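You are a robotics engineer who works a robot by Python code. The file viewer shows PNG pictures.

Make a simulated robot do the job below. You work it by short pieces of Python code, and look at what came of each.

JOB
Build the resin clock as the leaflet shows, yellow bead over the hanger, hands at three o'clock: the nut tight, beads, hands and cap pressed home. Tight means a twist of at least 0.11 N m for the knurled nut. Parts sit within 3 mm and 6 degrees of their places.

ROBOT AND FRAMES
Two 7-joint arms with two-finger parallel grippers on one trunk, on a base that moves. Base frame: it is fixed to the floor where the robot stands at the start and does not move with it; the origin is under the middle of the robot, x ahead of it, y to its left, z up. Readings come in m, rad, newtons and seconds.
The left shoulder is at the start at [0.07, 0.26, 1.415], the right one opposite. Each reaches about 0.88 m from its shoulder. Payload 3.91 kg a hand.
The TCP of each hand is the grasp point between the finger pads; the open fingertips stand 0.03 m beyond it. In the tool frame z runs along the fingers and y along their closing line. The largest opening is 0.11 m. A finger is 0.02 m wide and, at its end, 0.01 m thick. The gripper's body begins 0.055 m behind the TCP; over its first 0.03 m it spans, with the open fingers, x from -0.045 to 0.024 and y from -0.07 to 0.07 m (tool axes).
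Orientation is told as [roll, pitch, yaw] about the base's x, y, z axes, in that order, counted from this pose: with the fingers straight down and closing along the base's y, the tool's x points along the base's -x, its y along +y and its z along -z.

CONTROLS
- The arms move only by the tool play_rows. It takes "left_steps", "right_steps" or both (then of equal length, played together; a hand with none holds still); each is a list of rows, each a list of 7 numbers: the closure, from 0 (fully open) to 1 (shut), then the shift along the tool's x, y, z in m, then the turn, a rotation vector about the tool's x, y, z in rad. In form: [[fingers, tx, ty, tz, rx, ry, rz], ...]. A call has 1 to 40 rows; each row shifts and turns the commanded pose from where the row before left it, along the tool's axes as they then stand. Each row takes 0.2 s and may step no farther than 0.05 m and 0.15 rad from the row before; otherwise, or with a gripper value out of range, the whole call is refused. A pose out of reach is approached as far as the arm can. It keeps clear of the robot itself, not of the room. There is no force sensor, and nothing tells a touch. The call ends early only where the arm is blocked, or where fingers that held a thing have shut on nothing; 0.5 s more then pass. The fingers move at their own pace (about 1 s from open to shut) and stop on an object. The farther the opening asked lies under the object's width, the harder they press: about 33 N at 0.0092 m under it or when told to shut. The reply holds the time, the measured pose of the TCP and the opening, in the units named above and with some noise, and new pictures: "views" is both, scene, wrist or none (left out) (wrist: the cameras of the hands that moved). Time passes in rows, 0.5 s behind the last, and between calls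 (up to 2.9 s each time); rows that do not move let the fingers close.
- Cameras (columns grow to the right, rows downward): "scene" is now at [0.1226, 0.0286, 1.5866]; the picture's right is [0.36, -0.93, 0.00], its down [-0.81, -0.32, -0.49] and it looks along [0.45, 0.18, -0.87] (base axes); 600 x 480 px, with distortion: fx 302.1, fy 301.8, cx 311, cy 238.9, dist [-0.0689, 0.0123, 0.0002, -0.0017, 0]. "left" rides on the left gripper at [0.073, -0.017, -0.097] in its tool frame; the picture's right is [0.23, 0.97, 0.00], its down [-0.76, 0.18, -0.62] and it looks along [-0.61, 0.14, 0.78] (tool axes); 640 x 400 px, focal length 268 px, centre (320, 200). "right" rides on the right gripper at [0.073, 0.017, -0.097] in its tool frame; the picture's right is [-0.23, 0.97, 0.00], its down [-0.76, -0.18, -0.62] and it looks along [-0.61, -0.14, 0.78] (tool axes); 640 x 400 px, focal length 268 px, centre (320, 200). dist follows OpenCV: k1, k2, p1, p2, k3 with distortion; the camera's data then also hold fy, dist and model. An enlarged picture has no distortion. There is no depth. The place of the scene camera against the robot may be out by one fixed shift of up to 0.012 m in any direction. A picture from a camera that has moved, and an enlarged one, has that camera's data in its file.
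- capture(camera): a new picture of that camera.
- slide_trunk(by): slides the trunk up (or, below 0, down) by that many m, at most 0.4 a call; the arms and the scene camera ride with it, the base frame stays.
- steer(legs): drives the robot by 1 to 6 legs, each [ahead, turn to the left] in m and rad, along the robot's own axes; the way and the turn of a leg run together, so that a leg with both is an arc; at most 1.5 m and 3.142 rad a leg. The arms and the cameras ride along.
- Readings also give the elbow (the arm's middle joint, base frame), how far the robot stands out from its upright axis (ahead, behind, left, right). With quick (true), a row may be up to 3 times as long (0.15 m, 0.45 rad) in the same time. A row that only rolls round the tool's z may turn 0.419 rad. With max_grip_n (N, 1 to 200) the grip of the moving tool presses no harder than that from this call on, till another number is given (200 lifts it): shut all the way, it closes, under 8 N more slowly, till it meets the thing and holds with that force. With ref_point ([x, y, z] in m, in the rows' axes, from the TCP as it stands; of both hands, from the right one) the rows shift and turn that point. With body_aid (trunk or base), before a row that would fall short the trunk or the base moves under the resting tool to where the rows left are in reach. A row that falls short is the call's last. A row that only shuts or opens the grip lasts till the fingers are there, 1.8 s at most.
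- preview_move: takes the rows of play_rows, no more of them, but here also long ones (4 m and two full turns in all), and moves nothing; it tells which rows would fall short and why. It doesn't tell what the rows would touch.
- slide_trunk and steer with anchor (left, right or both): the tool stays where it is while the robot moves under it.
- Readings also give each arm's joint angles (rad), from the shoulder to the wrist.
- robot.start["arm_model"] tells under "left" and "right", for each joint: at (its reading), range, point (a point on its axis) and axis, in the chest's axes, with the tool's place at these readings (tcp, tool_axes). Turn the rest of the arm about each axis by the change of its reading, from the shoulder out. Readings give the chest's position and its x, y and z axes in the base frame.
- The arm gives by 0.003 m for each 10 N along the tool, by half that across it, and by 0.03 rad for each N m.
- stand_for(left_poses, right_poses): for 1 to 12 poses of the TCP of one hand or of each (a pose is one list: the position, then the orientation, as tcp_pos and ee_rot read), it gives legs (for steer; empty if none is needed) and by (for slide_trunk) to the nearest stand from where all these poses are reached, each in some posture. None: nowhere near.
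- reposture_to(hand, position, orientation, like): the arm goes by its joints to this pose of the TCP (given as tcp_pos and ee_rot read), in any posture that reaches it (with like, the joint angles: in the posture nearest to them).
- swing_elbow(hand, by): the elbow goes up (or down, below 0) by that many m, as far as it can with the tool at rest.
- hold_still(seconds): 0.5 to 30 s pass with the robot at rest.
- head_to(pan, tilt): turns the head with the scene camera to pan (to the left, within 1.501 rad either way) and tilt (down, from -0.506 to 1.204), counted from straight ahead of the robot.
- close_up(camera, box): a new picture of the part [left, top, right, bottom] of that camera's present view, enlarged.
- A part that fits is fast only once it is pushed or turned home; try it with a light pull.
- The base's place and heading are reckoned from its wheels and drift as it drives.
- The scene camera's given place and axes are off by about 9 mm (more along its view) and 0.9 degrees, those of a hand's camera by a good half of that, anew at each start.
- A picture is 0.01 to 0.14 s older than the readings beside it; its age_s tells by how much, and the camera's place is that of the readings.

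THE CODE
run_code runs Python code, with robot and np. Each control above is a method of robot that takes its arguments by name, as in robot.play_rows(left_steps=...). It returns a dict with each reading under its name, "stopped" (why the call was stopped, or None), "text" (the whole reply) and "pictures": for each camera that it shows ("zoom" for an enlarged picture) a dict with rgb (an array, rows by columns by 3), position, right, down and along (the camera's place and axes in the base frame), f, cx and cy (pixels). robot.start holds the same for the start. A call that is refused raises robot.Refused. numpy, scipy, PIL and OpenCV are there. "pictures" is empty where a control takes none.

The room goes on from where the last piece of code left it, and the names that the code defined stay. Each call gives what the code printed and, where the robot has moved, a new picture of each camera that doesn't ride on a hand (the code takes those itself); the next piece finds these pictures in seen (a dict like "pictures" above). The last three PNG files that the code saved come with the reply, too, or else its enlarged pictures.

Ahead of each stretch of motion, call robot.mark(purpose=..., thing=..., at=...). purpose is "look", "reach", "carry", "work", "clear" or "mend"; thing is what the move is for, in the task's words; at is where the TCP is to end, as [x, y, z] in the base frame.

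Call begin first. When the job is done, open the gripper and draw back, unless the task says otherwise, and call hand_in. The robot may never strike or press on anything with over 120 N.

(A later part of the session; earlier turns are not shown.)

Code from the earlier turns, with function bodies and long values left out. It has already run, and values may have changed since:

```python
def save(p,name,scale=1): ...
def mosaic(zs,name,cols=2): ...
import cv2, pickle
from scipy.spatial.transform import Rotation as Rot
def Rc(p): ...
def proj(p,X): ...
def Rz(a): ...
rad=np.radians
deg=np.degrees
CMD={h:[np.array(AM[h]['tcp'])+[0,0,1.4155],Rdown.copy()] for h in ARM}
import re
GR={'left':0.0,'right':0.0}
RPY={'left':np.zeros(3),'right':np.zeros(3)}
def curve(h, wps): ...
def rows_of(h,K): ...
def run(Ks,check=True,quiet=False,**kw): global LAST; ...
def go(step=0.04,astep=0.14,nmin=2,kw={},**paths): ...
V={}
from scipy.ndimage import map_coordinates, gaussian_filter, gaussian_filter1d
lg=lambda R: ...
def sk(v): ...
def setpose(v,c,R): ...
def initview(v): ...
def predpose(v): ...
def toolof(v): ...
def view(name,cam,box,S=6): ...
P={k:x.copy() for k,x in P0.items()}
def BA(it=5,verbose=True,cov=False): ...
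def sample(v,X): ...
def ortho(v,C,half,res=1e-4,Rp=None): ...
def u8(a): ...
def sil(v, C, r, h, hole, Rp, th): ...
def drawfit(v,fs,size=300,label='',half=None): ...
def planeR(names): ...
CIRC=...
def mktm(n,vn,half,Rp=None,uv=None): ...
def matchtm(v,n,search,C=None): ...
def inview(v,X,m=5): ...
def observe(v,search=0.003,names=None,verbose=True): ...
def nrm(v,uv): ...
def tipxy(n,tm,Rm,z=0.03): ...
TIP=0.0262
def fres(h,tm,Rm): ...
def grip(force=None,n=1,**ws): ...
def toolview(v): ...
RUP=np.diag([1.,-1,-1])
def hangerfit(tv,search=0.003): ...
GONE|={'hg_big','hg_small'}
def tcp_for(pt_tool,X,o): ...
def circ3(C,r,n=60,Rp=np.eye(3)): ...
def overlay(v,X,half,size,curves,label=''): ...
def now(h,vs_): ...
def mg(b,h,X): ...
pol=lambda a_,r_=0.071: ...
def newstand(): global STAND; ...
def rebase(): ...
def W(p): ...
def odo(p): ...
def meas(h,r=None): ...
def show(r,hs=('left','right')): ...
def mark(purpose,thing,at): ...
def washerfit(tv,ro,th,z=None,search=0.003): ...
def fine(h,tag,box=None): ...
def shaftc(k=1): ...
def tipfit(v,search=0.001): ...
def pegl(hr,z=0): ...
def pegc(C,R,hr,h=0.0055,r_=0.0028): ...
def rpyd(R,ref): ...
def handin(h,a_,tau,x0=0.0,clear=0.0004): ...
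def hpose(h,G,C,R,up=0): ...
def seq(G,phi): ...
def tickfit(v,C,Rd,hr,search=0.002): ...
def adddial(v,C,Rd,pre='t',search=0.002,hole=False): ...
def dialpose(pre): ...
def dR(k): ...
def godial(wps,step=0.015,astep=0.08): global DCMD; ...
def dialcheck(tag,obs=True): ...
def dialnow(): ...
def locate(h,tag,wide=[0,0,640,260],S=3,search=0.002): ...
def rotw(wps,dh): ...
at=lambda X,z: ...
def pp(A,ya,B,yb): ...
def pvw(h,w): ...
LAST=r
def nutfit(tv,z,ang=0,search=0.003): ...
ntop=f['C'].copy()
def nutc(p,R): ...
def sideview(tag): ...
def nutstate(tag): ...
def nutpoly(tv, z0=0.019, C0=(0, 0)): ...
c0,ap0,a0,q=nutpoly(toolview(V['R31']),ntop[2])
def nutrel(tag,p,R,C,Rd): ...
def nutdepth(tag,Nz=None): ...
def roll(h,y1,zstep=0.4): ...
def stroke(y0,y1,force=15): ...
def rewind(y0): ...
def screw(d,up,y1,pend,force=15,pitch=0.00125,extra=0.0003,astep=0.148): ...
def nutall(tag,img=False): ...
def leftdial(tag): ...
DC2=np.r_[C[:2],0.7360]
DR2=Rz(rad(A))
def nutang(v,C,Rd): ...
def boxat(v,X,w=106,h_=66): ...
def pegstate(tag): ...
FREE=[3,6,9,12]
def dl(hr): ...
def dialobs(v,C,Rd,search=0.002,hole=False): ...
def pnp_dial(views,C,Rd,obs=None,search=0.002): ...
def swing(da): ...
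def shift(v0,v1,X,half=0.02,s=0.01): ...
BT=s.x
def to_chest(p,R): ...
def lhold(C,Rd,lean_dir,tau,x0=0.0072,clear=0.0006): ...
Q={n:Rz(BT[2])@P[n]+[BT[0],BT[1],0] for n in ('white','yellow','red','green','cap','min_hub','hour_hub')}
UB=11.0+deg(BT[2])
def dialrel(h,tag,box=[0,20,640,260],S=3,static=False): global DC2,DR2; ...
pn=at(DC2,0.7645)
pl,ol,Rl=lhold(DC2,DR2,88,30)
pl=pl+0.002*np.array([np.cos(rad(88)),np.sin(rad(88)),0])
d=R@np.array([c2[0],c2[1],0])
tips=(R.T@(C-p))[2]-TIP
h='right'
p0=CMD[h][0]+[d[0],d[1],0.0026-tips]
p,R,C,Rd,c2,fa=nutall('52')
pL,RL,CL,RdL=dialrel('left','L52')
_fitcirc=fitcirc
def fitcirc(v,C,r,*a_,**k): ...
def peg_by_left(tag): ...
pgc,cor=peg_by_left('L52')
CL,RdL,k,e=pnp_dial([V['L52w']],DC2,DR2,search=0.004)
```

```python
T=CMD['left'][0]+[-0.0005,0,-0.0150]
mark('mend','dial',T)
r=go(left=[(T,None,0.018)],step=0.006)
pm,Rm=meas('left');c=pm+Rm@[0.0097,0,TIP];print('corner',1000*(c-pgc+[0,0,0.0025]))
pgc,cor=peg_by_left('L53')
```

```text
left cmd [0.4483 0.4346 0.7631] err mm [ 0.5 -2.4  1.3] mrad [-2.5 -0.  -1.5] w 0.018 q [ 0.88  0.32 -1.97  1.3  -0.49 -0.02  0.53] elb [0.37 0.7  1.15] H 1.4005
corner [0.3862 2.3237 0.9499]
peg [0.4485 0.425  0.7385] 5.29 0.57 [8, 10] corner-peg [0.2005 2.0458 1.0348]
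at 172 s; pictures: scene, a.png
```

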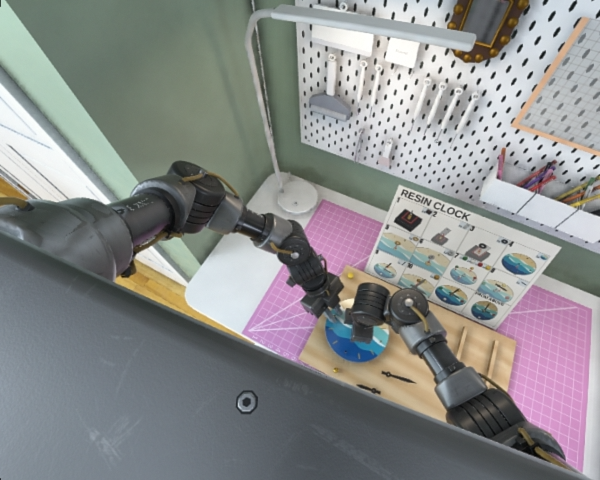

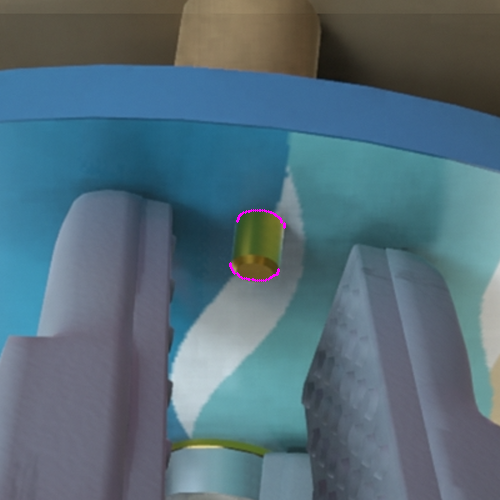

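```python
r=grip(15,left=0.0)
tang=np.array([np.cos(rad(189)),np.sin(rad(189)),0])
r=go(left=[(CMD['left'][0]+0.0041*tang,None,None)],step=0.0015)
p,R,C,Rd,c2,fa=nutall('54')
def boardnow(tag,box=[290,270,490,440]):
    vs=view('S'+tag,'scene',box);out={}
    for n in ('min_hub','hour_hub','red','cap','yellow'):
        if n in GONE or not inview(vs,Q[n]): continue
        f=fitcirc(vs,Q[n],*CIRC[n],search=0.005)
        if f['inl']>0.6 and abs(f['r']-CIRC[n][0])<0.0004: out[n]=np.round(1000*(f['C']-Q[n])[:2],1)
    print('board shifts',out);return vs
vs=boardnow('54')
```

```text
left cmd [0.4483 0.4346 0.7631] err mm [ 0.5 -2.9  1.2] mrad [-4.3  0.7 -3.1] w 0.0043 q [ 0.88  0.32 -1.97  1.3  -0.49 -0.02  0.53] elb [0.37 0.7  1.15] H 1.4005
left cmd [0.4443 0.4339 0.7631] err mm [ 2.  -2.1  2.1] mrad [-0.9 -3.2  2.5] w 0.0044 q [ 0.87  0.33 -1.97  1.31 -0.49 -0.04  0.53] elb [0.36 0.7  1.16] H 1.4005
R54 dial [0.4576 0.3534 0.7371] [0.1451 0.064  9.2546] [[5, 7, 11, 6, 12]] 1.7
nut bottom in dial [-0.0315 -0.226   2.3075] tcp err [-1.1537 -0.6398  2.2528]
54 nut top above dial: by axis 8.31 by size [-0.08 -0.33  8.79] in tool [ 0.32  0.13 19.94] flat angle 0.0 0.37 tips above dial 2.53
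54 tip above nut top 15.41 nut in tool [ 0.32  0.13 19.94] flat 0.0 0.37 0.97
cmd yaw 119.0 hand lag mrad -0.6 dial 9.25 nut vs dial mod30 19.71
board shifts {'min_hub': array([-0.1, -0. ]), 'hour_hub': array([ 0.1, -0.1]), 'cap': array([ 0.1, -0. ])}
at 175 s; pictures: scene, a.png
```

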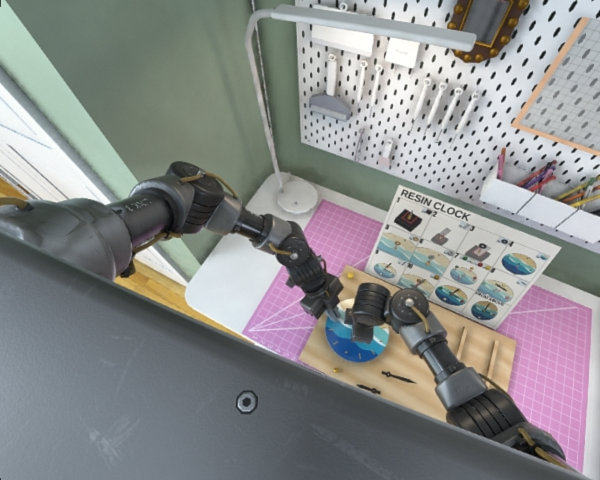

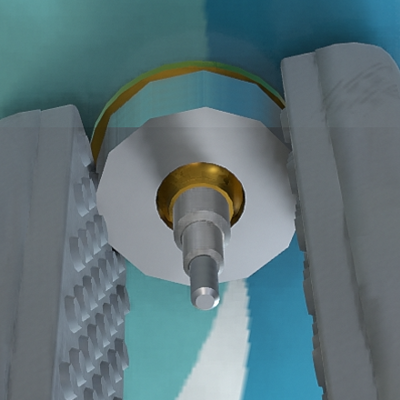

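```python
r=go(left=[(CMD['left'][0]+0.0018*tang-[0,0,0.0006],None,None)],right=[(CMD['right'][0]-[0,0,0.0008],None,None)],step=0.0012)
p,R,C,Rd,c2,fa=nutall('55')
vs=boardnow('55',[300,330,420,410])
```

```text
left cmd [0.4425 0.4336 0.7625] err mm [ 2.2 -2.3  1.9] mrad [-2.3 -5.   2.2] w 0.0044 q [ 0.87  0.33 -1.97  1.32 -0.48 -0.04  0.53] elb [0.36 0.7  1.15] H 1.4006
right cmd [0.4587 0.354  0.7627] err mm [-1.3  0.   2.6] mrad [ 0.4  0.9 -0.3] w 0.0181 q [ 0.26 -0.   -0.8   1.22 -0.86 -1.32 -0.16] elb [0.37 0.09 1.04] H 1.4006
R55 dial [0.4572 0.354  0.7365] [ 0.046   0.0848 10.2877] [[5, 11, 6, 12]] 0.6
nut bottom in dial [ 0.0601 -0.3178  2.3264] tcp err [-1.3419 -0.098   2.529 ]
55 nut top above dial: by axis 8.33 by size [-0.04 -0.17  8.59] in tool [ 0.07  0.1  20.16] flat angle 0.75 0.42 tips above dial 2.55
55 tip above nut top 15.54 nut in tool [ 0.07  0.1  20.16] flat 0.75 0.42 0.9
cmd yaw 119.0 hand lag mrad -0.4 dial 10.29 nut vs dial mod30 19.44
board shifts {'min_hub': array([-0.2, -0.1]), 'hour_hub': array([-0. , -0.2]), 'cap': array([ 0. , -0.1])}
at 175 s; pictures: scene, a.png
```

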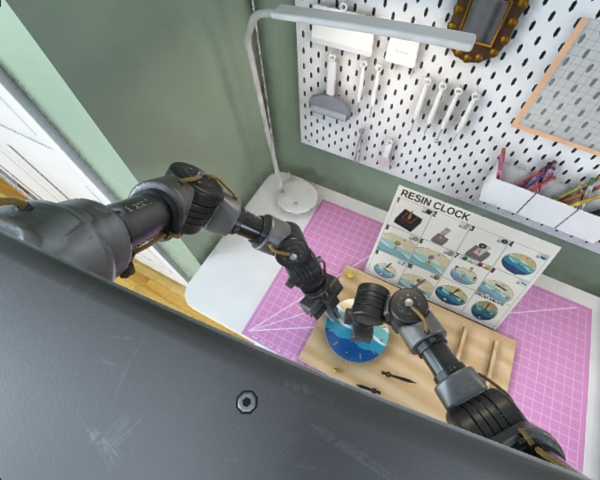

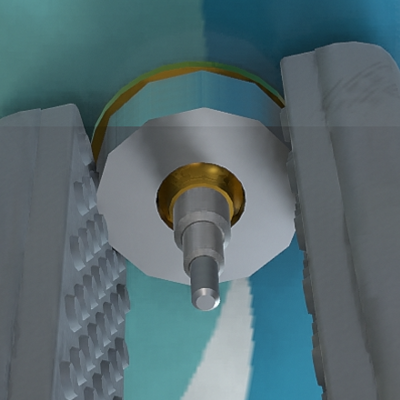

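```python
mark('work','knurled nut',CMD['right'][0])
r=go(left=[(CMD['left'][0]+0.0004*tang,None,None)],right=[(CMD['right'][0],80,None)],astep=0.1,kw=dict(max_grip_n=200))
p,R,C,Rd,c2,fa=nutall('56')
```

```text
left cmd [0.4421 0.4336 0.7625] err mm [ 2.6 -1.9  1.4] mrad [ 1.9 -4.  -2.9] w 0.0044 q [ 0.87  0.33 -1.97  1.31 -0.49 -0.04  0.53] elb [0.36 0.7  1.16] H 1.4005
right cmd [0.4587 0.354  0.7627] err mm [-0.5 -1.3  1.9] mrad [-3.5  5.1  5.4] w 0.0177 q [ 0.17 -0.03 -0.72  1.28 -0.57 -1.4   0.15] elb [0.34 0.09 1.03] H 1.4005
R56 dial [0.458  0.3532 0.7361] [-0.0562 -0.0327 10.3948] [[1, 2, 7, 8, 3, 12]] 0.9
nut bottom in dial [-0.3355 -0.6754  2.3542] tcp err [-0.6161 -1.1696  2.1746]
56 nut top above dial: by axis 8.32 by size [-0.26 -0.28  8.89] in tool [-0.14  0.15 19.89] flat angle 10.25 1.08 tips above dial 2.57
56 tip above nut top 15.27 nut in tool [-0.14  0.15 19.89] flat 10.25 1.08 0.9
cmd yaw 80.0 hand lag mrad 5.5 dial 10.39 nut vs dial mod30 20.17
at 176 s; pictures: scene, a.png
```

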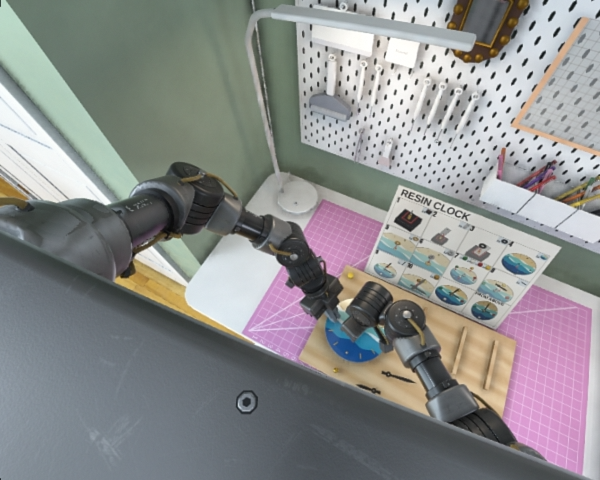

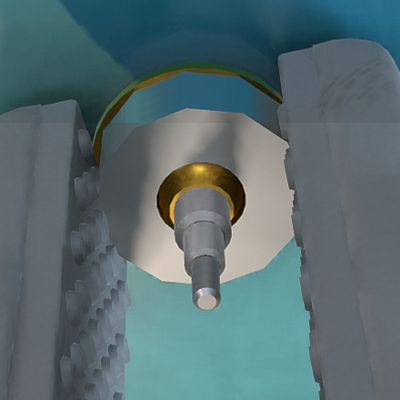

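```python
def nuth(tag):
    v=V['R'+tag];w=V['R'+tag+'w'];tv=toolview(v);cam=tv['position']
    c,ap,a_,q=nutpoly(tv,ntop[2]);c2=cam+(c-cam)*ap0/ap
    d=RUP.T@(cam-c2);aa=deg(np.arctan2(d[1],d[0]));u=np.array([np.cos(rad(aa)),np.sin(rad(aa)),0]);tanv=np.hypot(d[0],d[1])/d[2]
    f1=fitcirc(tv,c2,0.0042,0,True,0,RUP,arc=[(aa-125,aa+125)],win=0.0003)
    f2=fitcirc(tv,c2+RUP@(u*0.0003),0.00278,0,False,0.0006,RUP,arc=[(aa-70,aa+70)],win=0.0003,fixr=True,col=[0.7,0.2,-0.9])
    o=RUP.T@(f2['C']-f1['C']);return -1000*(o@u)/tanv,1000*np.cross(u,o)[2],2000*f1['r'],f1['inl'],f2['inl'],drawfit(tv,[f1,f2],260,tag)
ims=[]
for tag,ang in (('40',199.4),('41',199.4),('42',129.2),('43',84.2),('44',50.7),('45',44.5),('46',41),('47',36.3),('48',36.1),('51',36.0),('52',80.1),('54',79.7),('55',79.4),('56',50.2)):
    o=nuth(tag);print(tag,ang,np.round(o[:5],3));ims.append(o[5])
mosaic(ims,'a.png',7)
```

```text
40 199.4 [ 0.992 -0.576  8.39   1.     0.383]
41 199.4 [1.426 0.209 8.377 1.    0.468]
42 129.2 [ 1.149 -0.581  8.393  1.     0.298]
43 84.2 [-0.136  0.71   8.365  1.     0.277]
44 50.7 [-0.458 -0.21   8.365  0.988  0.468]
45 44.5 [-0.334  0.046  8.367  0.988  0.617]
46 41 [ 0.517 -0.781  8.382  0.964  0.319]
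47 36.3 [0.121 0.455 8.396 1.    0.489]
48 36.1 [0.068 0.525 8.384 0.988 0.489]
51 36.0 [-0.259 -0.167  8.374  1.     0.234]
52 80.1 [-0.552 -0.528  8.393  1.     0.489]
54 79.7 [-0.628 -0.419  8.379  1.     0.511]
55 79.4 [-0.492 -0.684  8.392  0.988  0.468]
56 50.2 [-0.318  0.517  8.369  1.     0.426]
at 176 s; pictures: a.png
```

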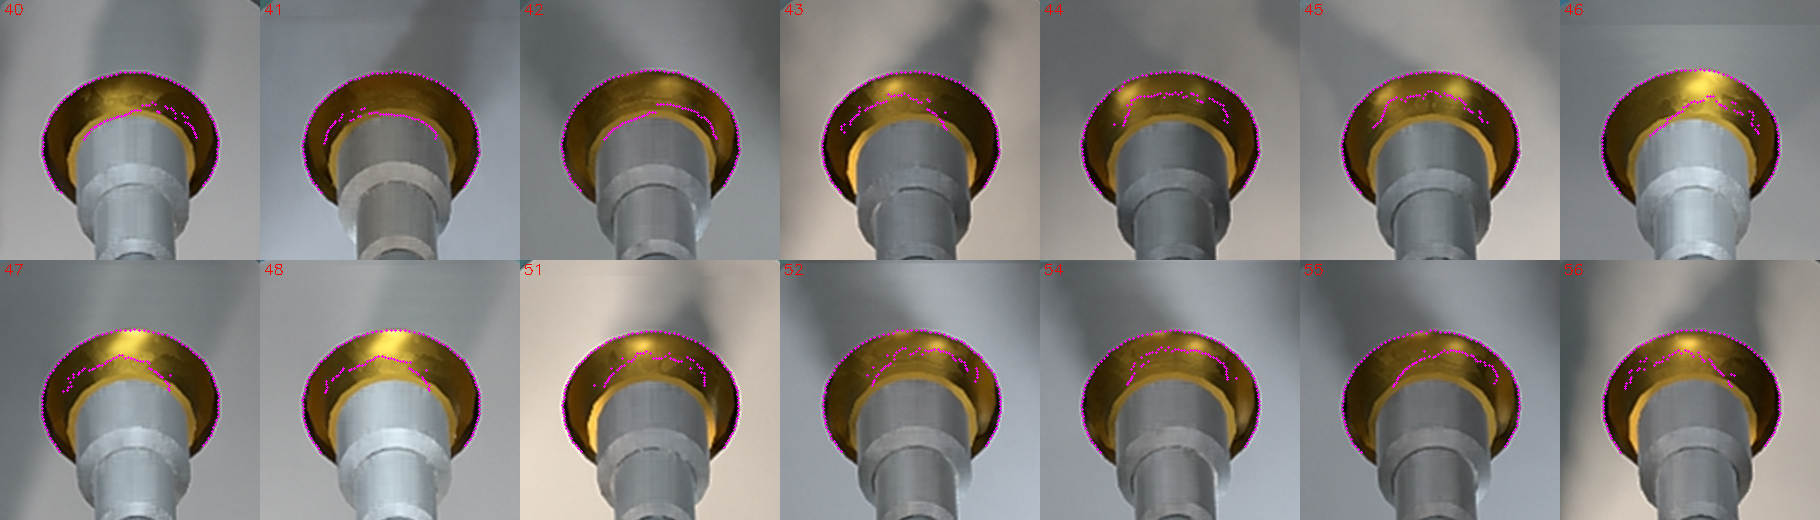

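```python
def nuth(tag):
    v=V['R'+tag];tv=toolview(v);cam=tv['position']
    c,ap,a_,q=nutpoly(tv,ntop[2]);c2=cam+(c-cam)*ap0/ap
    d=RUP.T@(cam-c2);aa=deg(np.arctan2(d[1],d[0]));u=np.array([np.cos(rad(aa)),np.sin(rad(aa)),0]);tanv=np.hypot(d[0],d[1])/d[2]
    f1=fitcirc(tv,c2,0.0042,0,True,0,RUP,arc=[(aa-125,aa+125)],win=0.0003)
    f2=fitcirc(tv,f1['C']-RUP@(u*0.0011),0.00272,0,False,0,RUP,arc=[(aa-70,aa+70)],win=0.0004,fixr=True,col=[0.7,0.2,-0.9])
    o=RUP.T@(f2['C']-f1['C']);return -1000*(o@u)/tanv,1000*np.cross(u,o)[2],2000*f1['r'],f1['inl'],f2['inl'],drawfit(tv,[f1,f2],260,tag),f2['C']
ims=[]
for tag,ang in (('40',199.4),('41',199.4),('42',129.2),('43',84.2),('44',50.7),('45',44.5),('46',41),('47',36.3),('48',36.1),('51',36.0),('52',80.1),('54',79.7),('55',79.4),('56',50.2)):
    o=nuth(tag);print(tag,ang,np.round(o[:5],3))
    if tag in ('43','51','56'):
        v=V['R'+tag];p_,R_=toolof(v);ims.append(u8(ortho(v,p_+R_@o[6],0.005,2e-5)))
mosaic(ims,'a.png',3)
```

```text
40 199.4 [1.378 0.01  8.39  1.    1.   ]
41 199.4 [ 1.4   -0.019  8.377  1.     1.   ]
42 129.2 [ 1.655 -0.     8.393  1.     1.   ]
43 84.2 [ 1.809 -0.011  8.365  1.     1.   ]
44 50.7 [1.904 0.006 8.365 0.988 1.   ]
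45 44.5 [1.92  0.002 8.367 0.988 1.   ]
46 41 [1.896 0.001 8.382 0.964 1.   ]
47 36.3 [ 1.906 -0.004  8.396  1.     1.   ]
48 36.1 [ 1.91  -0.002  8.384  0.988  1.   ]
51 36.0 [1.928 0.003 8.374 1.    1.   ]
52 80.1 [1.825 0.013 8.393 1.    1.   ]
54 79.7 [1.802 0.012 8.379 1.    1.   ]
55 79.4 [1.799 0.006 8.392 0.988 1.   ]
56 50.2 [ 1.829 -0.022  8.369  1.     1.   ]
at 176 s; pictures: a.png
```

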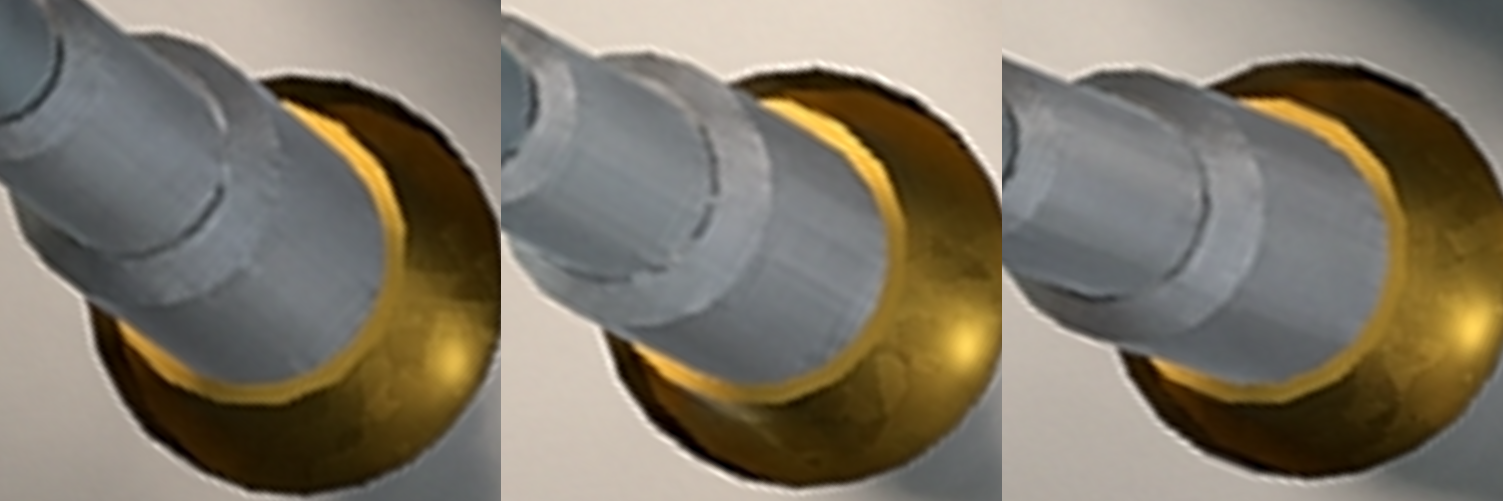

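```python
def edgeprof(v,C,r,a0,a1,win=0.0002,col=None):
    th=rad(np.arange(a0,a1,1.0));s=np.arange(-win,win,1e-5);nr=np.c_[np.cos(th),np.sin(th),0*th]
    pr=sample(v,C+(r+s)[None,:,None]*nr[:,None]);Gd=gaussian_filter1d(pr,4,axis=1,order=1);g=np.linalg.norm(Gd,axis=2) if col is None else np.maximum(0,Gd@np.array(col))
    w=np.maximum(0,g-0.6*g.max(1,keepdims=True))**1;return th,r+(w*s).sum(1)/(w.sum(1)+1e-12),g.max(1)
def harm(th,rr,wt,n):
    A_=np.c_[np.cos(n*th),np.sin(n*th),np.ones(len(th)),np.cos(th),np.sin(th),np.cos(2*th),np.sin(2*th),np.cos(3*th),np.sin(3*th)];w0=np.minimum(1,wt/np.median(wt));w=w0.copy()
    for _ in range(5): x=np.linalg.lstsq(A_*w[:,None],rr*w,rcond=None)[0];e=rr-A_@x;w=w0/np.sqrt(1+(e/2e-5)**2)
    return 1e6*np.hypot(x[0],x[1]),deg(np.arctan2(x[1],x[0]))/n%(360/n)
def facets(tag,ns1=range(10,50),ns2=range(10,40)):
    v=V['R'+tag];p_,R_=toolof(v);tv=toolview(v);cam=tv['position'];c,ap,a_,q=nutpoly(tv,ntop[2]);Cn=p_+R_@(cam+(c-cam)*ap0/ap);d=v['position']-Cn;aa=deg(np.arctan2(d[1],d[0]))
    f1=fitcirc(v,Cn,0.0042,0,True,0,arc=[(aa-125,aa+125)],win=0.0003);e1=edgeprof(v,f1['C'],f1['r'],aa-125,aa+125)
    Cb=f1['C']+[0,0,nuth(tag)[0]/1000];f2=fitcirc(v,Cb,0.00303,0,False,0,arc=[(aa-100,aa+100)],win=0.0001,col=[-0.7,-0.6,-0.1]);e2=edgeprof(v,f2['C'],f2['r'],aa-100,aa+100,0.00017,col=[-0.7,-0.6,-0.1])
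    h1=sorted([(harm(*e1,n),n) for n in ns1],reverse=True)[:2];h2=sorted([(harm(*e2,n),n) for n in ns2],reverse=True)[:2]
    return [(n,round(a_),round(float(ph),1)) for (a_,ph),n in h1],[(n,round(a_),round(float(ph),1)) for (a_,ph),n in h2],round(2000*f2['r'],2)
for tag in ('40','41','42','43','44','45','46','47','48','51','52','54','55','56'): print(tag,*facets(tag))
```

```text
40 [(24, 16, 13.0), (26, 9, 0.1)] [(16, 19, 10.4), (19, 11, 1.5)] 6.02
41 [(24, 17, 13.0), (26, 10, 3.7)] [(16, 21, 10.8), (19, 13, 15.7)] 6.0
42 [(24, 12, 2.8), (15, 6, 8.1)] [(16, 20, 10.5), (13, 14, 19.4)] 5.99
43 [(24, 13, 2.5), (26, 9, 13.4)] [(16, 24, 10.6), (13, 14, 26.9)] 6.02
44 [(24, 12, 12.8), (10, 10, 26.5)] [(16, 27, 9.9), (17, 15, 20.0)] 5.98
45 [(24, 12, 6.5), (10, 9, 21.8)] [(16, 24, 10.3), (13, 15, 10.3)] 5.99
46 [(24, 13, 2.3), (10, 9, 17.5)] [(16, 21, 9.8), (17, 14, 19.6)] 6.02
47 [(24, 12, 12.1), (14, 7, 4.1)] [(16, 24, 9.4), (13, 18, 20.1)] 6.01
48 [(24, 14, 11.8), (22, 9, 9.5)] [(16, 22, 10.2), (19, 14, 2.7)] 6.01
51 [(24, 13, 12.9), (26, 10, 9.7)] [(16, 19, 10.3), (13, 17, 24.5)] 6.03
52 [(24, 12, 12.6), (10, 8, 2.6)] [(16, 23, 11.0), (13, 12, 16.7)] 5.99
54 [(24, 12, 14.0), (10, 8, 1.2)] [(16, 25, 11.5), (15, 15, 18.8)] 5.97
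55 [(24, 15, 14.6), (26, 11, 1.4)] [(16, 20, 11.6), (17, 13, 6.5)] 5.99
56 [(24, 13, 0.2), (26, 9, 12.0)] [(16, 22, 10.7), (13, 17, 23.0)] 5.99
at 176 s; pictures: none, as the robot has not moved
```

```python
r=grip(left=0.02)
r=go(right=[(CMD['right'][0]+[0,0.0005,0.0002],50,None)],astep=0.08)
p,R,C,Rd,c2,fa=nutall('57');print(np.round(nuth('57')[:2],3),facets('57'))
```

```text
left cmd [0.4421 0.4336 0.7625] err mm [ 0.1 -2.5  1.3] mrad [-3.8  3.6 -1.7] w 0.0202 q [ 0.87  0.33 -1.97  1.31 -0.49 -0.03  0.53] elb [0.37 0.7  1.15] H 1.4005
right cmd [0.4587 0.3545 0.7629] err mm [-0.2 -0.4  1.9] mrad [-4.7  3.7  9. ] w 0.0184 q [ 0.12 -0.05 -0.71  1.3  -0.31 -1.43  0.42] elb [0.32 0.09 1.03] H 1.4005
R57 dial [0.4581 0.3536 0.7362] [-0.0654  0.1083  7.8616] [[1, 2, 7, 8, 3, 9]] 1.0
nut bottom in dial [-0.0495  0.1541  2.2612] tcp err [-0.3171 -0.4712  1.9151]
57 nut top above dial: by axis 8.24 by size [-0.37 -0.07  8.78] in tool [ 0.65  0.1  19.9 ] flat angle -14.25 0.35 tips above dial 2.48
57 tip above nut top 15.42 nut in tool [ 0.65  0.1  19.9 ] flat -14.25 0.35 0.93
cmd yaw 50.0 hand lag mrad 8.7 dial 7.86 nut vs dial mod30 28.39
[1.921 0.016] ([(24, 11, 6.0), (22, 6, 11.8)], [(16, 23, 9.4), (14, 17, 17.7)], np.float64(6.01))
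at 179 s; pictures: scene, a.png
```

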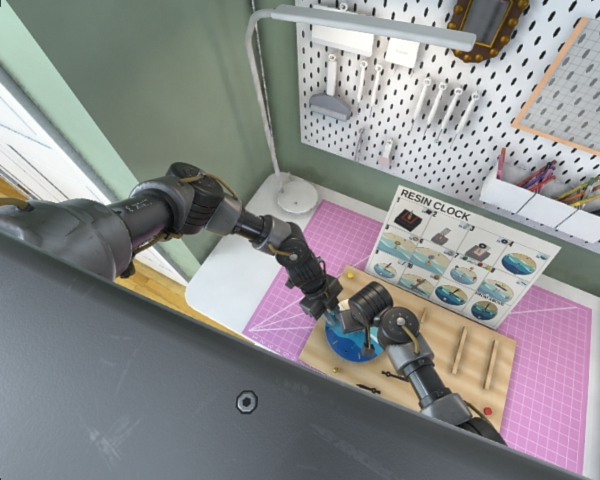

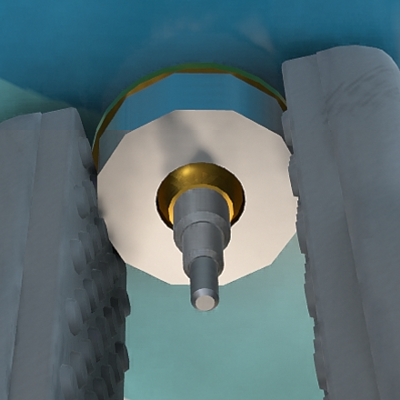

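```python
print(LAST['right_joint angles'],LAST['right_ee_rot'])
mark('clear','knurled nut',CMD['right'][0]+[0,0,0.035])
r=grip(right=0.03);print(r['right_joint angles'],r['right_ee_rot'])
p,R,C,Rd,c2,fa=nutall('58');print(np.round(nuth('58')[:2],3),facets('58',[24],[16]))
ph=[]
for k,(dx_,dy_) in enumerate(((0,0),(3,2),(-4,5),(6,-3),(-7,-2))):
    v=view('R58_%d'%k,'right',[270+dx_,135+dy_,376+dx_,201+dy_]);setpose(v,V['R58w']['position'],Rc(V['R58w']));ph.append(facets('58_%d'%k,[24],[16])[1][0][2])
print(ph,np.mean(ph))
vs=boardnow('58')
```

```text
[0.124, -0.051, -0.712, 1.302, -0.307, -1.428, 0.415] [0.0, 0.007, 0.867]
right cmd [0.4587 0.3545 0.7629] err mm [-0.8 -0.8  0.9] mrad [ 0.4 -2.9 -6.3] w 0.0302 q [ 0.12 -0.04 -0.72  1.31 -0.3  -1.42  0.43] elb [0.32 0.09 1.03] H 1.4005
[0.122, -0.045, -0.723, 1.306, -0.295, -1.419, 0.428] [-0.001, -0.002, 0.851]
R58 dial [0.4579 0.3535 0.7364] [-0.054   0.0397  7.9622] [[1, 2, 7, 8, 3, 9]] 0.9
nut bottom in dial [-0.1077  0.1967  1.2597] tcp err [-0.7494 -0.633   1.1427]
58 nut top above dial: by axis 8.21 by size [-0.21  0.04  8.45] in tool [ 0.4  -0.01 19.23] flat angle -13.5 0.19 tips above dial 1.48
58 tip above nut top 15.52 nut in tool [ 0.4  -0.01 19.23] flat -13.5 0.19 0.9
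cmd yaw 50.0 hand lag mrad -5.8 dial 7.96 nut vs dial mod30 28.21
[1.886 0.012] ([(24, 15, 6.1)], [(16, 25, 9.4)], np.float64(6.02))
[9.4, 9.1, 9.3, 9.3, 9.5] 9.32
board shifts {'min_hub': array([0.2, 0.2]), 'hour_hub': array([0.4, 0.2]), 'red': array([-0.1,  0.2]), 'cap': array([0.5, 0.2])}
at 181 s; pictures: scene, a.png
```

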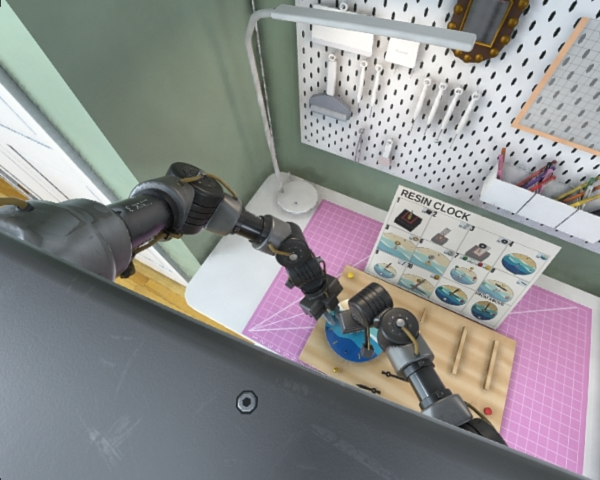

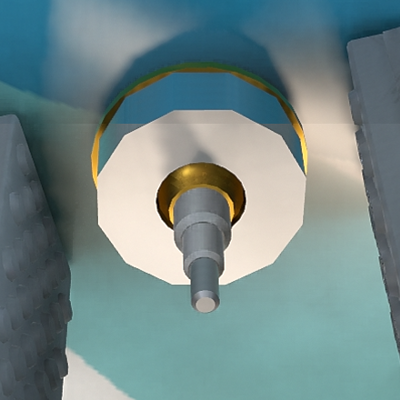

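```python
AD=7.96;DC2=np.array([0.4579,0.3535,0.7360]);DR2=Rz(rad(AD))
PG=lambda hr:DC2+DR2@pegl(hr)
def pv2(L,Rr):
    cs={'left':curve('left',L),'right':curve('right',Rr)};S=np.linspace(0,1,41)[1:]
    K={'left':np.array([cs['left'](min(1,s*4)) for s in S]),'right':np.array([cs['right'](s) for s in S])}
    t=robot.preview_move(**{h+'_steps':rows_of(h,K[h]) for h in K})['text'];out=[]
    for ln in t.split('\n'):
        m=re.search(r'\(row (\d+): ([^;]*)',ln);out.append('ok' if not m else (ln[:5],m.group(2),np.round(K[ln.split()[0]][int(m.group(1))-1][[0,1,2,5]],3)))
    return out
Lw=[(CMD['left'][0]+[0,0.004,0.02],None,None),(at(Q['yellow'],0.775),-85,0.03)]
for ya,yb in ((10,10),(30,30),(50,50),(50,90),(90,90)):
    A_,B_=Q['green'],PG(9)
    w=[(CMD['right'][0]+[0,0,0.035],None,None),(np.array([0.47,0.10,0.785]),ya,None),(at(A_,0.757),ya,0.03),(at(A_,0.736),ya,None),(at(A_,0.756),ya,None),(np.array([0.48,0.10,0.785]),(ya+yb)/2,None),(at(DC2,0.797),yb,None),(at(B_,0.792),yb,None),(at(B_,0.76),yb,None),(at(B_,0.795),yb,None)]
    print(ya,yb,pv2(Lw,w))
```

```text
10 10 [('right', "the arm would meet the robot's body", array([ 0.45 ,  0.411,  0.795, 10.   ]))]
30 30 [('right', "the arm would meet the robot's body", array([ 0.45 ,  0.412,  0.795, 30.   ]))]
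50 50 [('right', "the arm would meet the robot's body", array([ 0.45 ,  0.412,  0.795, 50.   ]))]
50 90 ['ok']
90 90 [('right', "the arm would meet the robot's body", array([ 0.45 ,  0.411,  0.795, 90.   ]))]
at 181 s; pictures: scene
```

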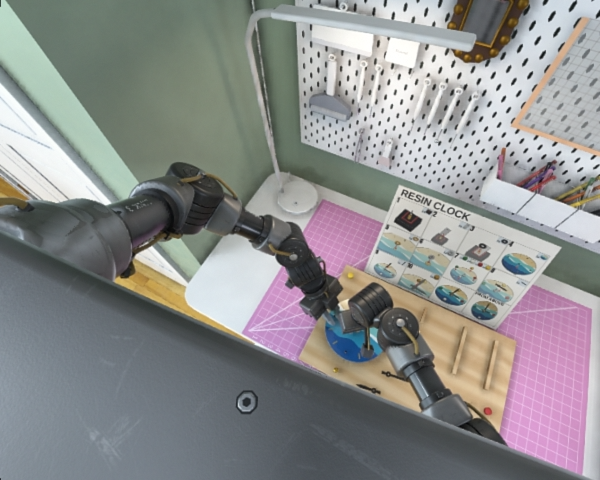

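```python
A_,B_=Q['green'],PG(9);ya,yb=35,105
w=[(CMD['right'][0]+[0,0,0.035],None,None),(np.array([0.46,0.10,0.785]),ya+3,None),(at(A_,0.757),ya,0.03)]
w2=[(at(A_,0.736),ya,None),(at(A_,0.756),ya,None),(np.array([0.48,0.10,0.785]),(ya+yb)/2-15,None),(at(DC2,0.797),yb-10,None),(at(B_,0.792),yb,None),(at(B_,0.76),yb,None),(at(B_,0.795),yb,None)]
print(pv2(Lw,w+w2))
r=go(left=Lw[:1],right=w[:1],step=0.02)
mark('reach','green bead',at(A_,0.736))
r=go(left=Lw[1:],right=w[1:],step=0.045)
def beadfit(h,tag,n,r_=0.009,h_=0.008):
    v=view(tag,h,[250,95,400,195] if h=='right' else [240,95,390,195],S=4);f=fitcirc(v,Q[n],r_,h_,False,0.004);p,R=toolof(v)
    print(n,f['C'],round(2000*f['r'],2),round(f['inl'],2),'vs map',1000*(f['C']-Q[n]),'tcp err',1000*(p-CMD[h][0]));mosaic([drawfit(v,f,400)],'a.png',1);return f['C'],p,R
B,p,R=beadfit('right','R59','green')
ims=[overlay(V['R59'],B,90,400,[circ3(at(B,0.7085),0.009),circ3(at(B,0.7165),0.009)]),overlay(V['R16w'],P['red'],80,400,[circ3(at(P['red'],0.7085),0.009),circ3(at(P['red'],0.7165),0.009)]),overlay(V['L22w'],P['yellow'],80,400,[circ3(at(P['yellow'],0.7085),0.009),circ3(at(P['yellow'],0.7165),0.009)])]
mosaic(ims,'a.png',3)
```

```text
['ok']
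left cmd [0.4421 0.4376 0.7825] err mm [ 1.4 -2.9  0.9] mrad [-3.5  3.7 -2.9] w 0.0202 q [ 0.9   0.36 -1.96  1.39 -0.52 -0.06  0.55] elb [0.36 0.72 1.16] H 1.4005
right cmd [0.4587 0.3545 0.7979] err mm [-0.6 -2.3  1. ] mrad [ 0.3 -2.6 -5.3] w 0.0302 q [ 0.09 -0.05 -0.67  1.45 -0.33 -1.54  0.41] elb [0.31 0.09 1.03] H 1.4005
left cmd [0.5889 0.461  0.775 ] err mm [ 0.2 -3.   1.6] mrad [ 0.2  3.7 -9.4] w 0.0292 q [ 1.   -0.14 -2.06  0.62 -0.9  -0.04  0.69] elb [0.44 0.54 1.19] H 1.4008
right cmd [ 0.4153 -0.0431  0.757 ] err mm [-1.3 -0.2  1.5] mrad [-0.3  4.6 -0.1] w 0.0302 q [-0.39 -0.07  0.63  1.74 -0.75 -1.32 -0.21] elb [0.14 0.01 1.04] H 1.4008
green [ 0.4146 -0.0428  0.7126] 18.01 1.0 vs map [-0.6675  0.2719  0.    ] tcp err [-1.0019 -0.1982  1.9612]
at 185 s; pictures: scene, a.png
```

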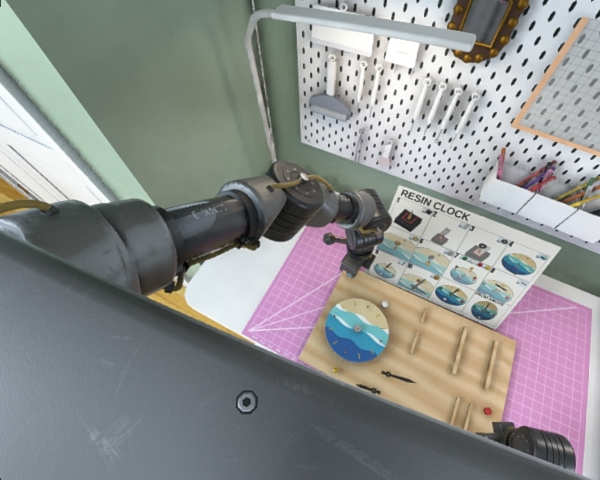

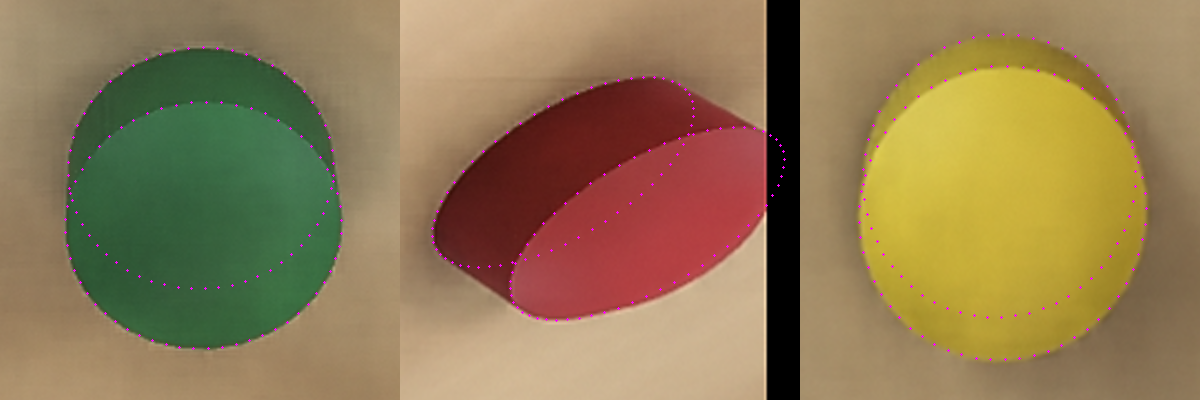

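```python
def intool(h,tag,r_,h_,z0,closed,C0=(0,0),search=0.004):
    v=view(tag,h,[258,130,364,196] if h=='left' else [272,130,378,196]);tv=toolview(v);cam=tv['position']
    f=fitcirc(tv,[C0[0],C0[1],z0],r_,h_,False,search,RUP,arc=[(-52,52),(128,232)] if closed else None)
    c=cam+(f['C']-cam)*r_/f['r'];print(tag,'at z0',np.round(1000*f['C'],2),'d',round(2000*f['r'],3),round(f['inl'],2),'by size',np.round(1000*c,2));mosaic([drawfit(tv,f,360)],'a.png',1)
    return f['C'],c
def pickround(h,tag,B,p,r_=0.009,h_=0.008,tipclear=0.0022,force=200):
    e=p-CMD[h][0];T=at(B,0.7085+tipclear+TIP)-e
    go(**{h:[(at(T,T[2]+0.012),None,None),(T,None,None)]},step=0.009)
    pm,Rm=meas(h);_,c=intool(h,tag+'o',r_,h_,pm[2]-0.7085-h_/2,False)
    grip(force,**{h:0.0})
    c1,_=intool(h,tag,r_,h_,c[2],True,(c[0],0),0.0015);return c1
bc=pickround('right','R60',B,p)
```

```text
right cmd [ 0.4156 -0.0426  0.7349] err mm [-2.3  0.6  2.4] mrad [0.7 6.4 0.4] w 0.0302 q [-0.41 -0.01  0.52  1.66 -0.63 -1.25 -0.21] elb [ 0.14 -0.01  1.04] H 1.4007
R60o at z0 [-0.05 -1.03 24.86] d 18.002 1.0 by size [-0.04 -1.02 24.84]
right cmd [ 0.4156 -0.0426  0.7349] err mm [-1.5  1.   2.5] mrad [-7.1  0.1  0.5] w 0.0171 q [-0.42  0.    0.5   1.67 -0.61 -1.24 -0.21] elb [ 0.14 -0.01  1.04] H 1.4007
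R60 at z0 [-0.49  0.05 24.84] d 18.07 1.0 by size [-0.2   0.1  24.37]
at 187 s; pictures: scene, a.png
```

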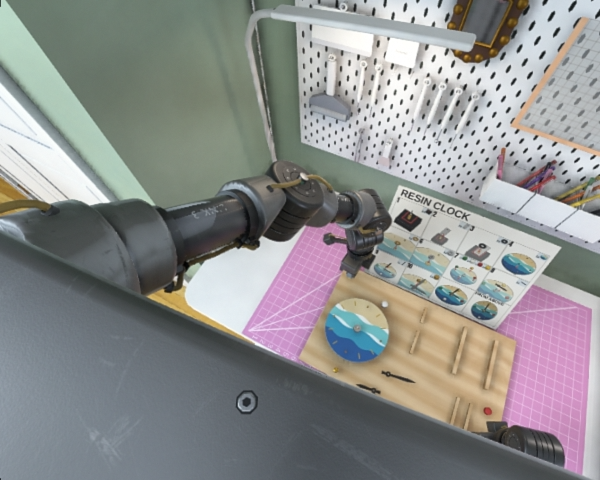

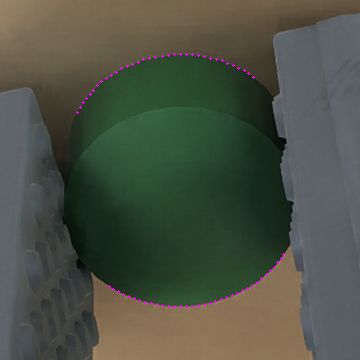

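```python
GONE.add('green');bb=bc+[0,0,0.004]
T=tcp_for(bb,PG(9)+[0,0,0.0085],yb);p=CMD['right'][0].copy()
mark('carry','green bead',at(T,0.7647))
r=go(right=[(p+[0,0,0.02],None,None),(np.array([0.48,0.10,0.787]),55,None),(at(DC2,0.798),yb-10,None),(T+[0,-0.002,0.015],yb,None),(T,yb,None)],step=0.045)
def beadstate(h,tag,hr,c0,r_=0.009,h_=0.008,img=True):
    p,R,C,Rd=dialrel(h,tag)
    c1,c2=intool(h,tag,r_,h_,c0[2],True,c0[:2],0.002)
    c=c1 if np.linalg.norm(c1-c0)<0.00025 else c2
    base=C+(Rd@pegl(hr) if hr else 0);e=p+R@(c+[0,0,h_/2])-base
    print('base of part - foot of peg (mm)',np.round(1000*e,2),'tcp err',np.round(1000*(p-CMD[h][0]),2),'tips above dial',round(1000*((p+R@[0,0,TIP])-base)[2],2))
    if img: mosaic([cv2.resize(V[tag+'w']['rgb'],None,fx=0.4,fy=0.4),cv2.resize(V[tag]['rgb'],None,fx=0.7,fy=0.7)],'a.png')
    return e
FREE.remove(9)
e=beadstate('right','R61',9,bc)
```

```text
right cmd [0.4482 0.4234 0.7733] err mm [-0.9 -0.9  0.3] mrad [-5.   1.2  0.7] w 0.0171 q [ 0.72 -0.18 -1.59  0.91 -1.08 -0.72  0.93] elb [0.47 0.19 1.12] H 1.4003
R61 dial [0.4572 0.3533 0.7363] [-0.0194  0.0084  7.9395] [[7, 8, 10, 11]] 0.6
R61 at z0 [-0.58  0.06 24.84] d 18.039 0.97 by size [-0.42  0.09 24.58]
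base of part - foot of peg (mm) [-0.19 -0.34  8.64] tcp err [-0.81 -0.52  0.46] tips above dial 11.29
at 194 s; pictures: scene, a.png
```

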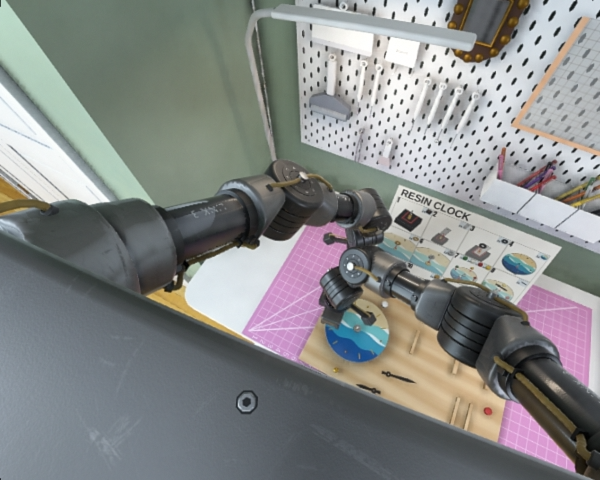

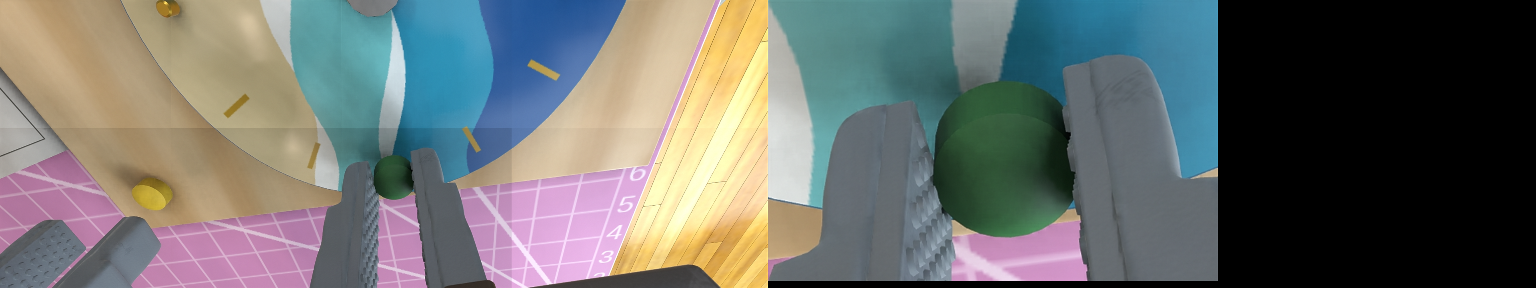

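```python
def mv(h,d,step=0.002,first=None):
    p=CMD[h][0].copy();d=np.array(d,float);w=[(p+d,None,None)]
    if first is not None: w.insert(0,(p+[d[0],d[1],first],None,None))
    return go(**{h:w},step=step)
mark('work','green bead',at(T,0.7647))
r=mv('right',[-e[0],-e[1],0.0025-e[2]],first=-0.002)
e=beadstate('right','R62',9,bc)
```

```text
right cmd [0.4484 0.4237 0.7672] err mm [-0.3 -0.6  2.2] mrad [-4.6  0.7  1. ] w 0.0171 q [ 0.72 -0.18 -1.59  0.89 -1.06 -0.71  0.91] elb [0.47 0.19 1.12] H 1.4003
R62 dial [0.4579 0.3538 0.7363] [-0.0236 -0.0014  7.9779] [[7, 8, 10, 11]] 0.6
R62 at z0 [-0.58  0.07 24.84] d 18.064 0.91 by size [-0.31  0.11 24.41]
base of part - foot of peg (mm) [ 0.21 -0.4   4.17] tcp err [-0.   -0.36  2.08] tips above dial 6.82
at 196 s; pictures: scene, a.png
```

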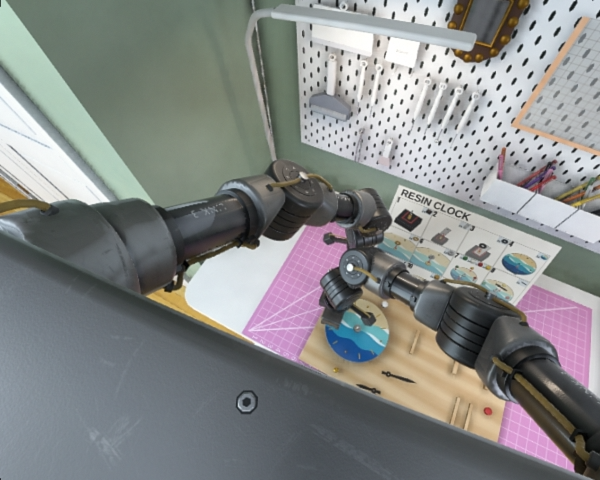

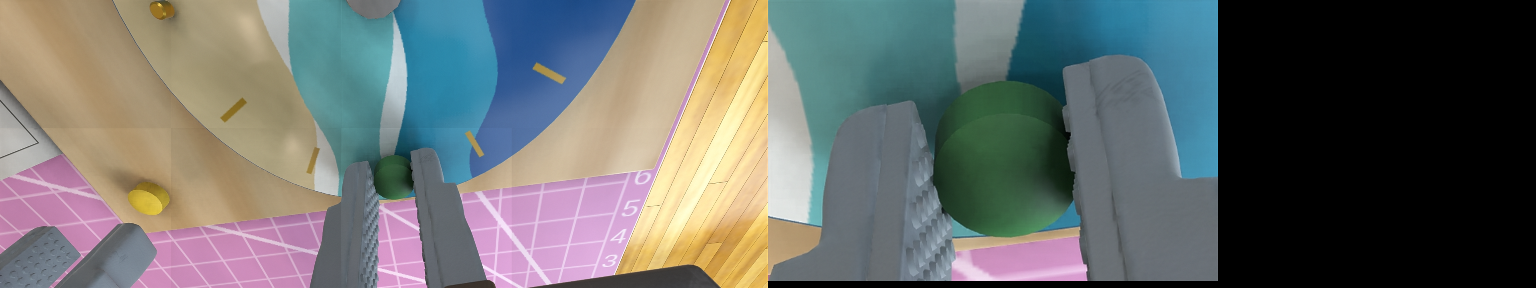

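```python
r=mv('right',[-e[0],-e[1],-e[2]-0.002],first=-0.001)
e=beadstate('right','R63',9,bc)
```

```text
right cmd [0.4482 0.4241 0.761 ] err mm [ 0.3 -0.   3.2] mrad [-8.6 -0.8  0.6] w 0.0171 q [ 0.72 -0.2  -1.6   0.85 -1.04 -0.7   0.88] elb [0.46 0.2  1.12] H 1.4004
R63 dial [0.458  0.3543 0.7363] [-0.3311  0.01    8.0394] [[7, 8, 10, 11]] 1.3
R63 at z0 [-0.62  0.06 24.84] d 17.987 1.0 by size [-0.67  0.05 24.93]
base of part - foot of peg (mm) [-0.04  0.16 -0.29] tcp err [-0.01  0.25  3.46] tips above dial 2.36
at 197 s; pictures: scene, a.png
```

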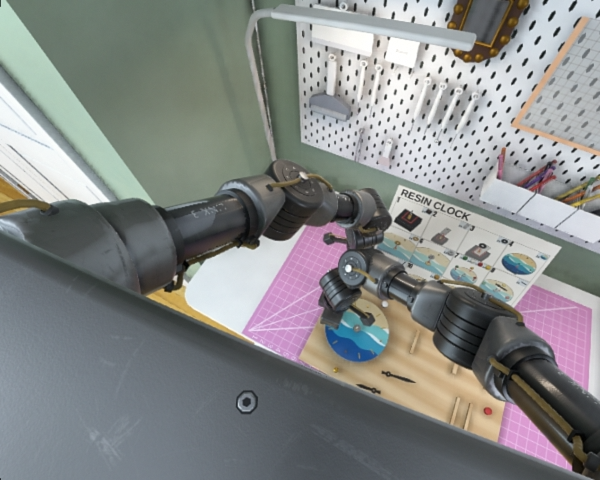

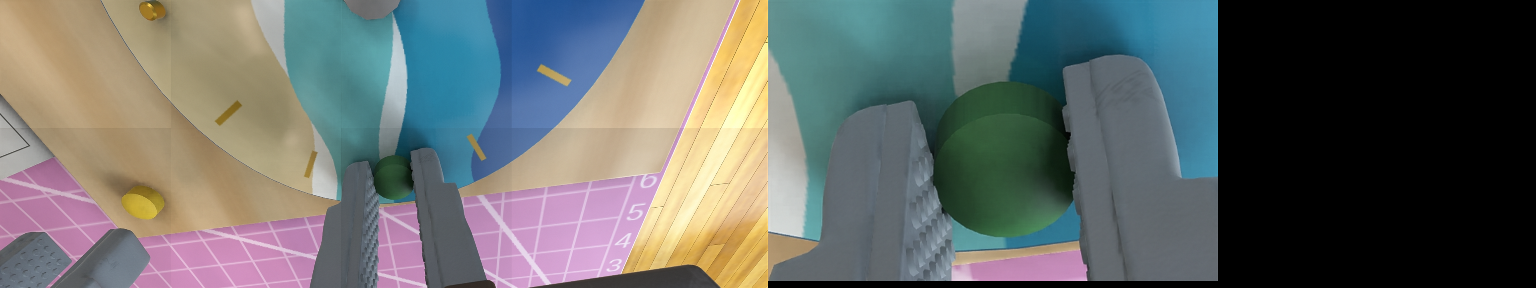

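```python
def pushpull(h,push,pull):
    p=CMD[h][0].copy();k=lambda dz:np.r_[p+[0,0,dz],RPY[h],GR[h]]
    K=([k(-push),k(-push)] if push else [])+[k(-push+(pull+push)*s) for s in (0.4,0.8,1.0)]
    return run({h:np.array(K)})
r=pushpull('right',0.0015,0.0050)
e=beadstate('right','R64',9,bc)
```

```text
right cmd [0.4482 0.4241 0.766 ] err mm [-1.1  0.1  1.2] mrad [-4.5 -1.8  1.7] w 0.0171 q [ 0.72 -0.19 -1.6   0.88 -1.06 -0.71  0.9 ] elb [0.47 0.2  1.12] H 1.4002
R64 dial [0.4579 0.3543 0.7377] [0.3444 0.0692 8.6042] [[7, 10, 11, 12]] 2.2
R64 at z0 [-0.6   0.06 24.84] d 18.067 1.0 by size [-0.33  0.11 24.39]
base of part - foot of peg (mm) [0.06 0.05 0.35] tcp err [-0.76  0.01  1.3 ] tips above dial 3.0
at 198 s; pictures: scene, a.png
```

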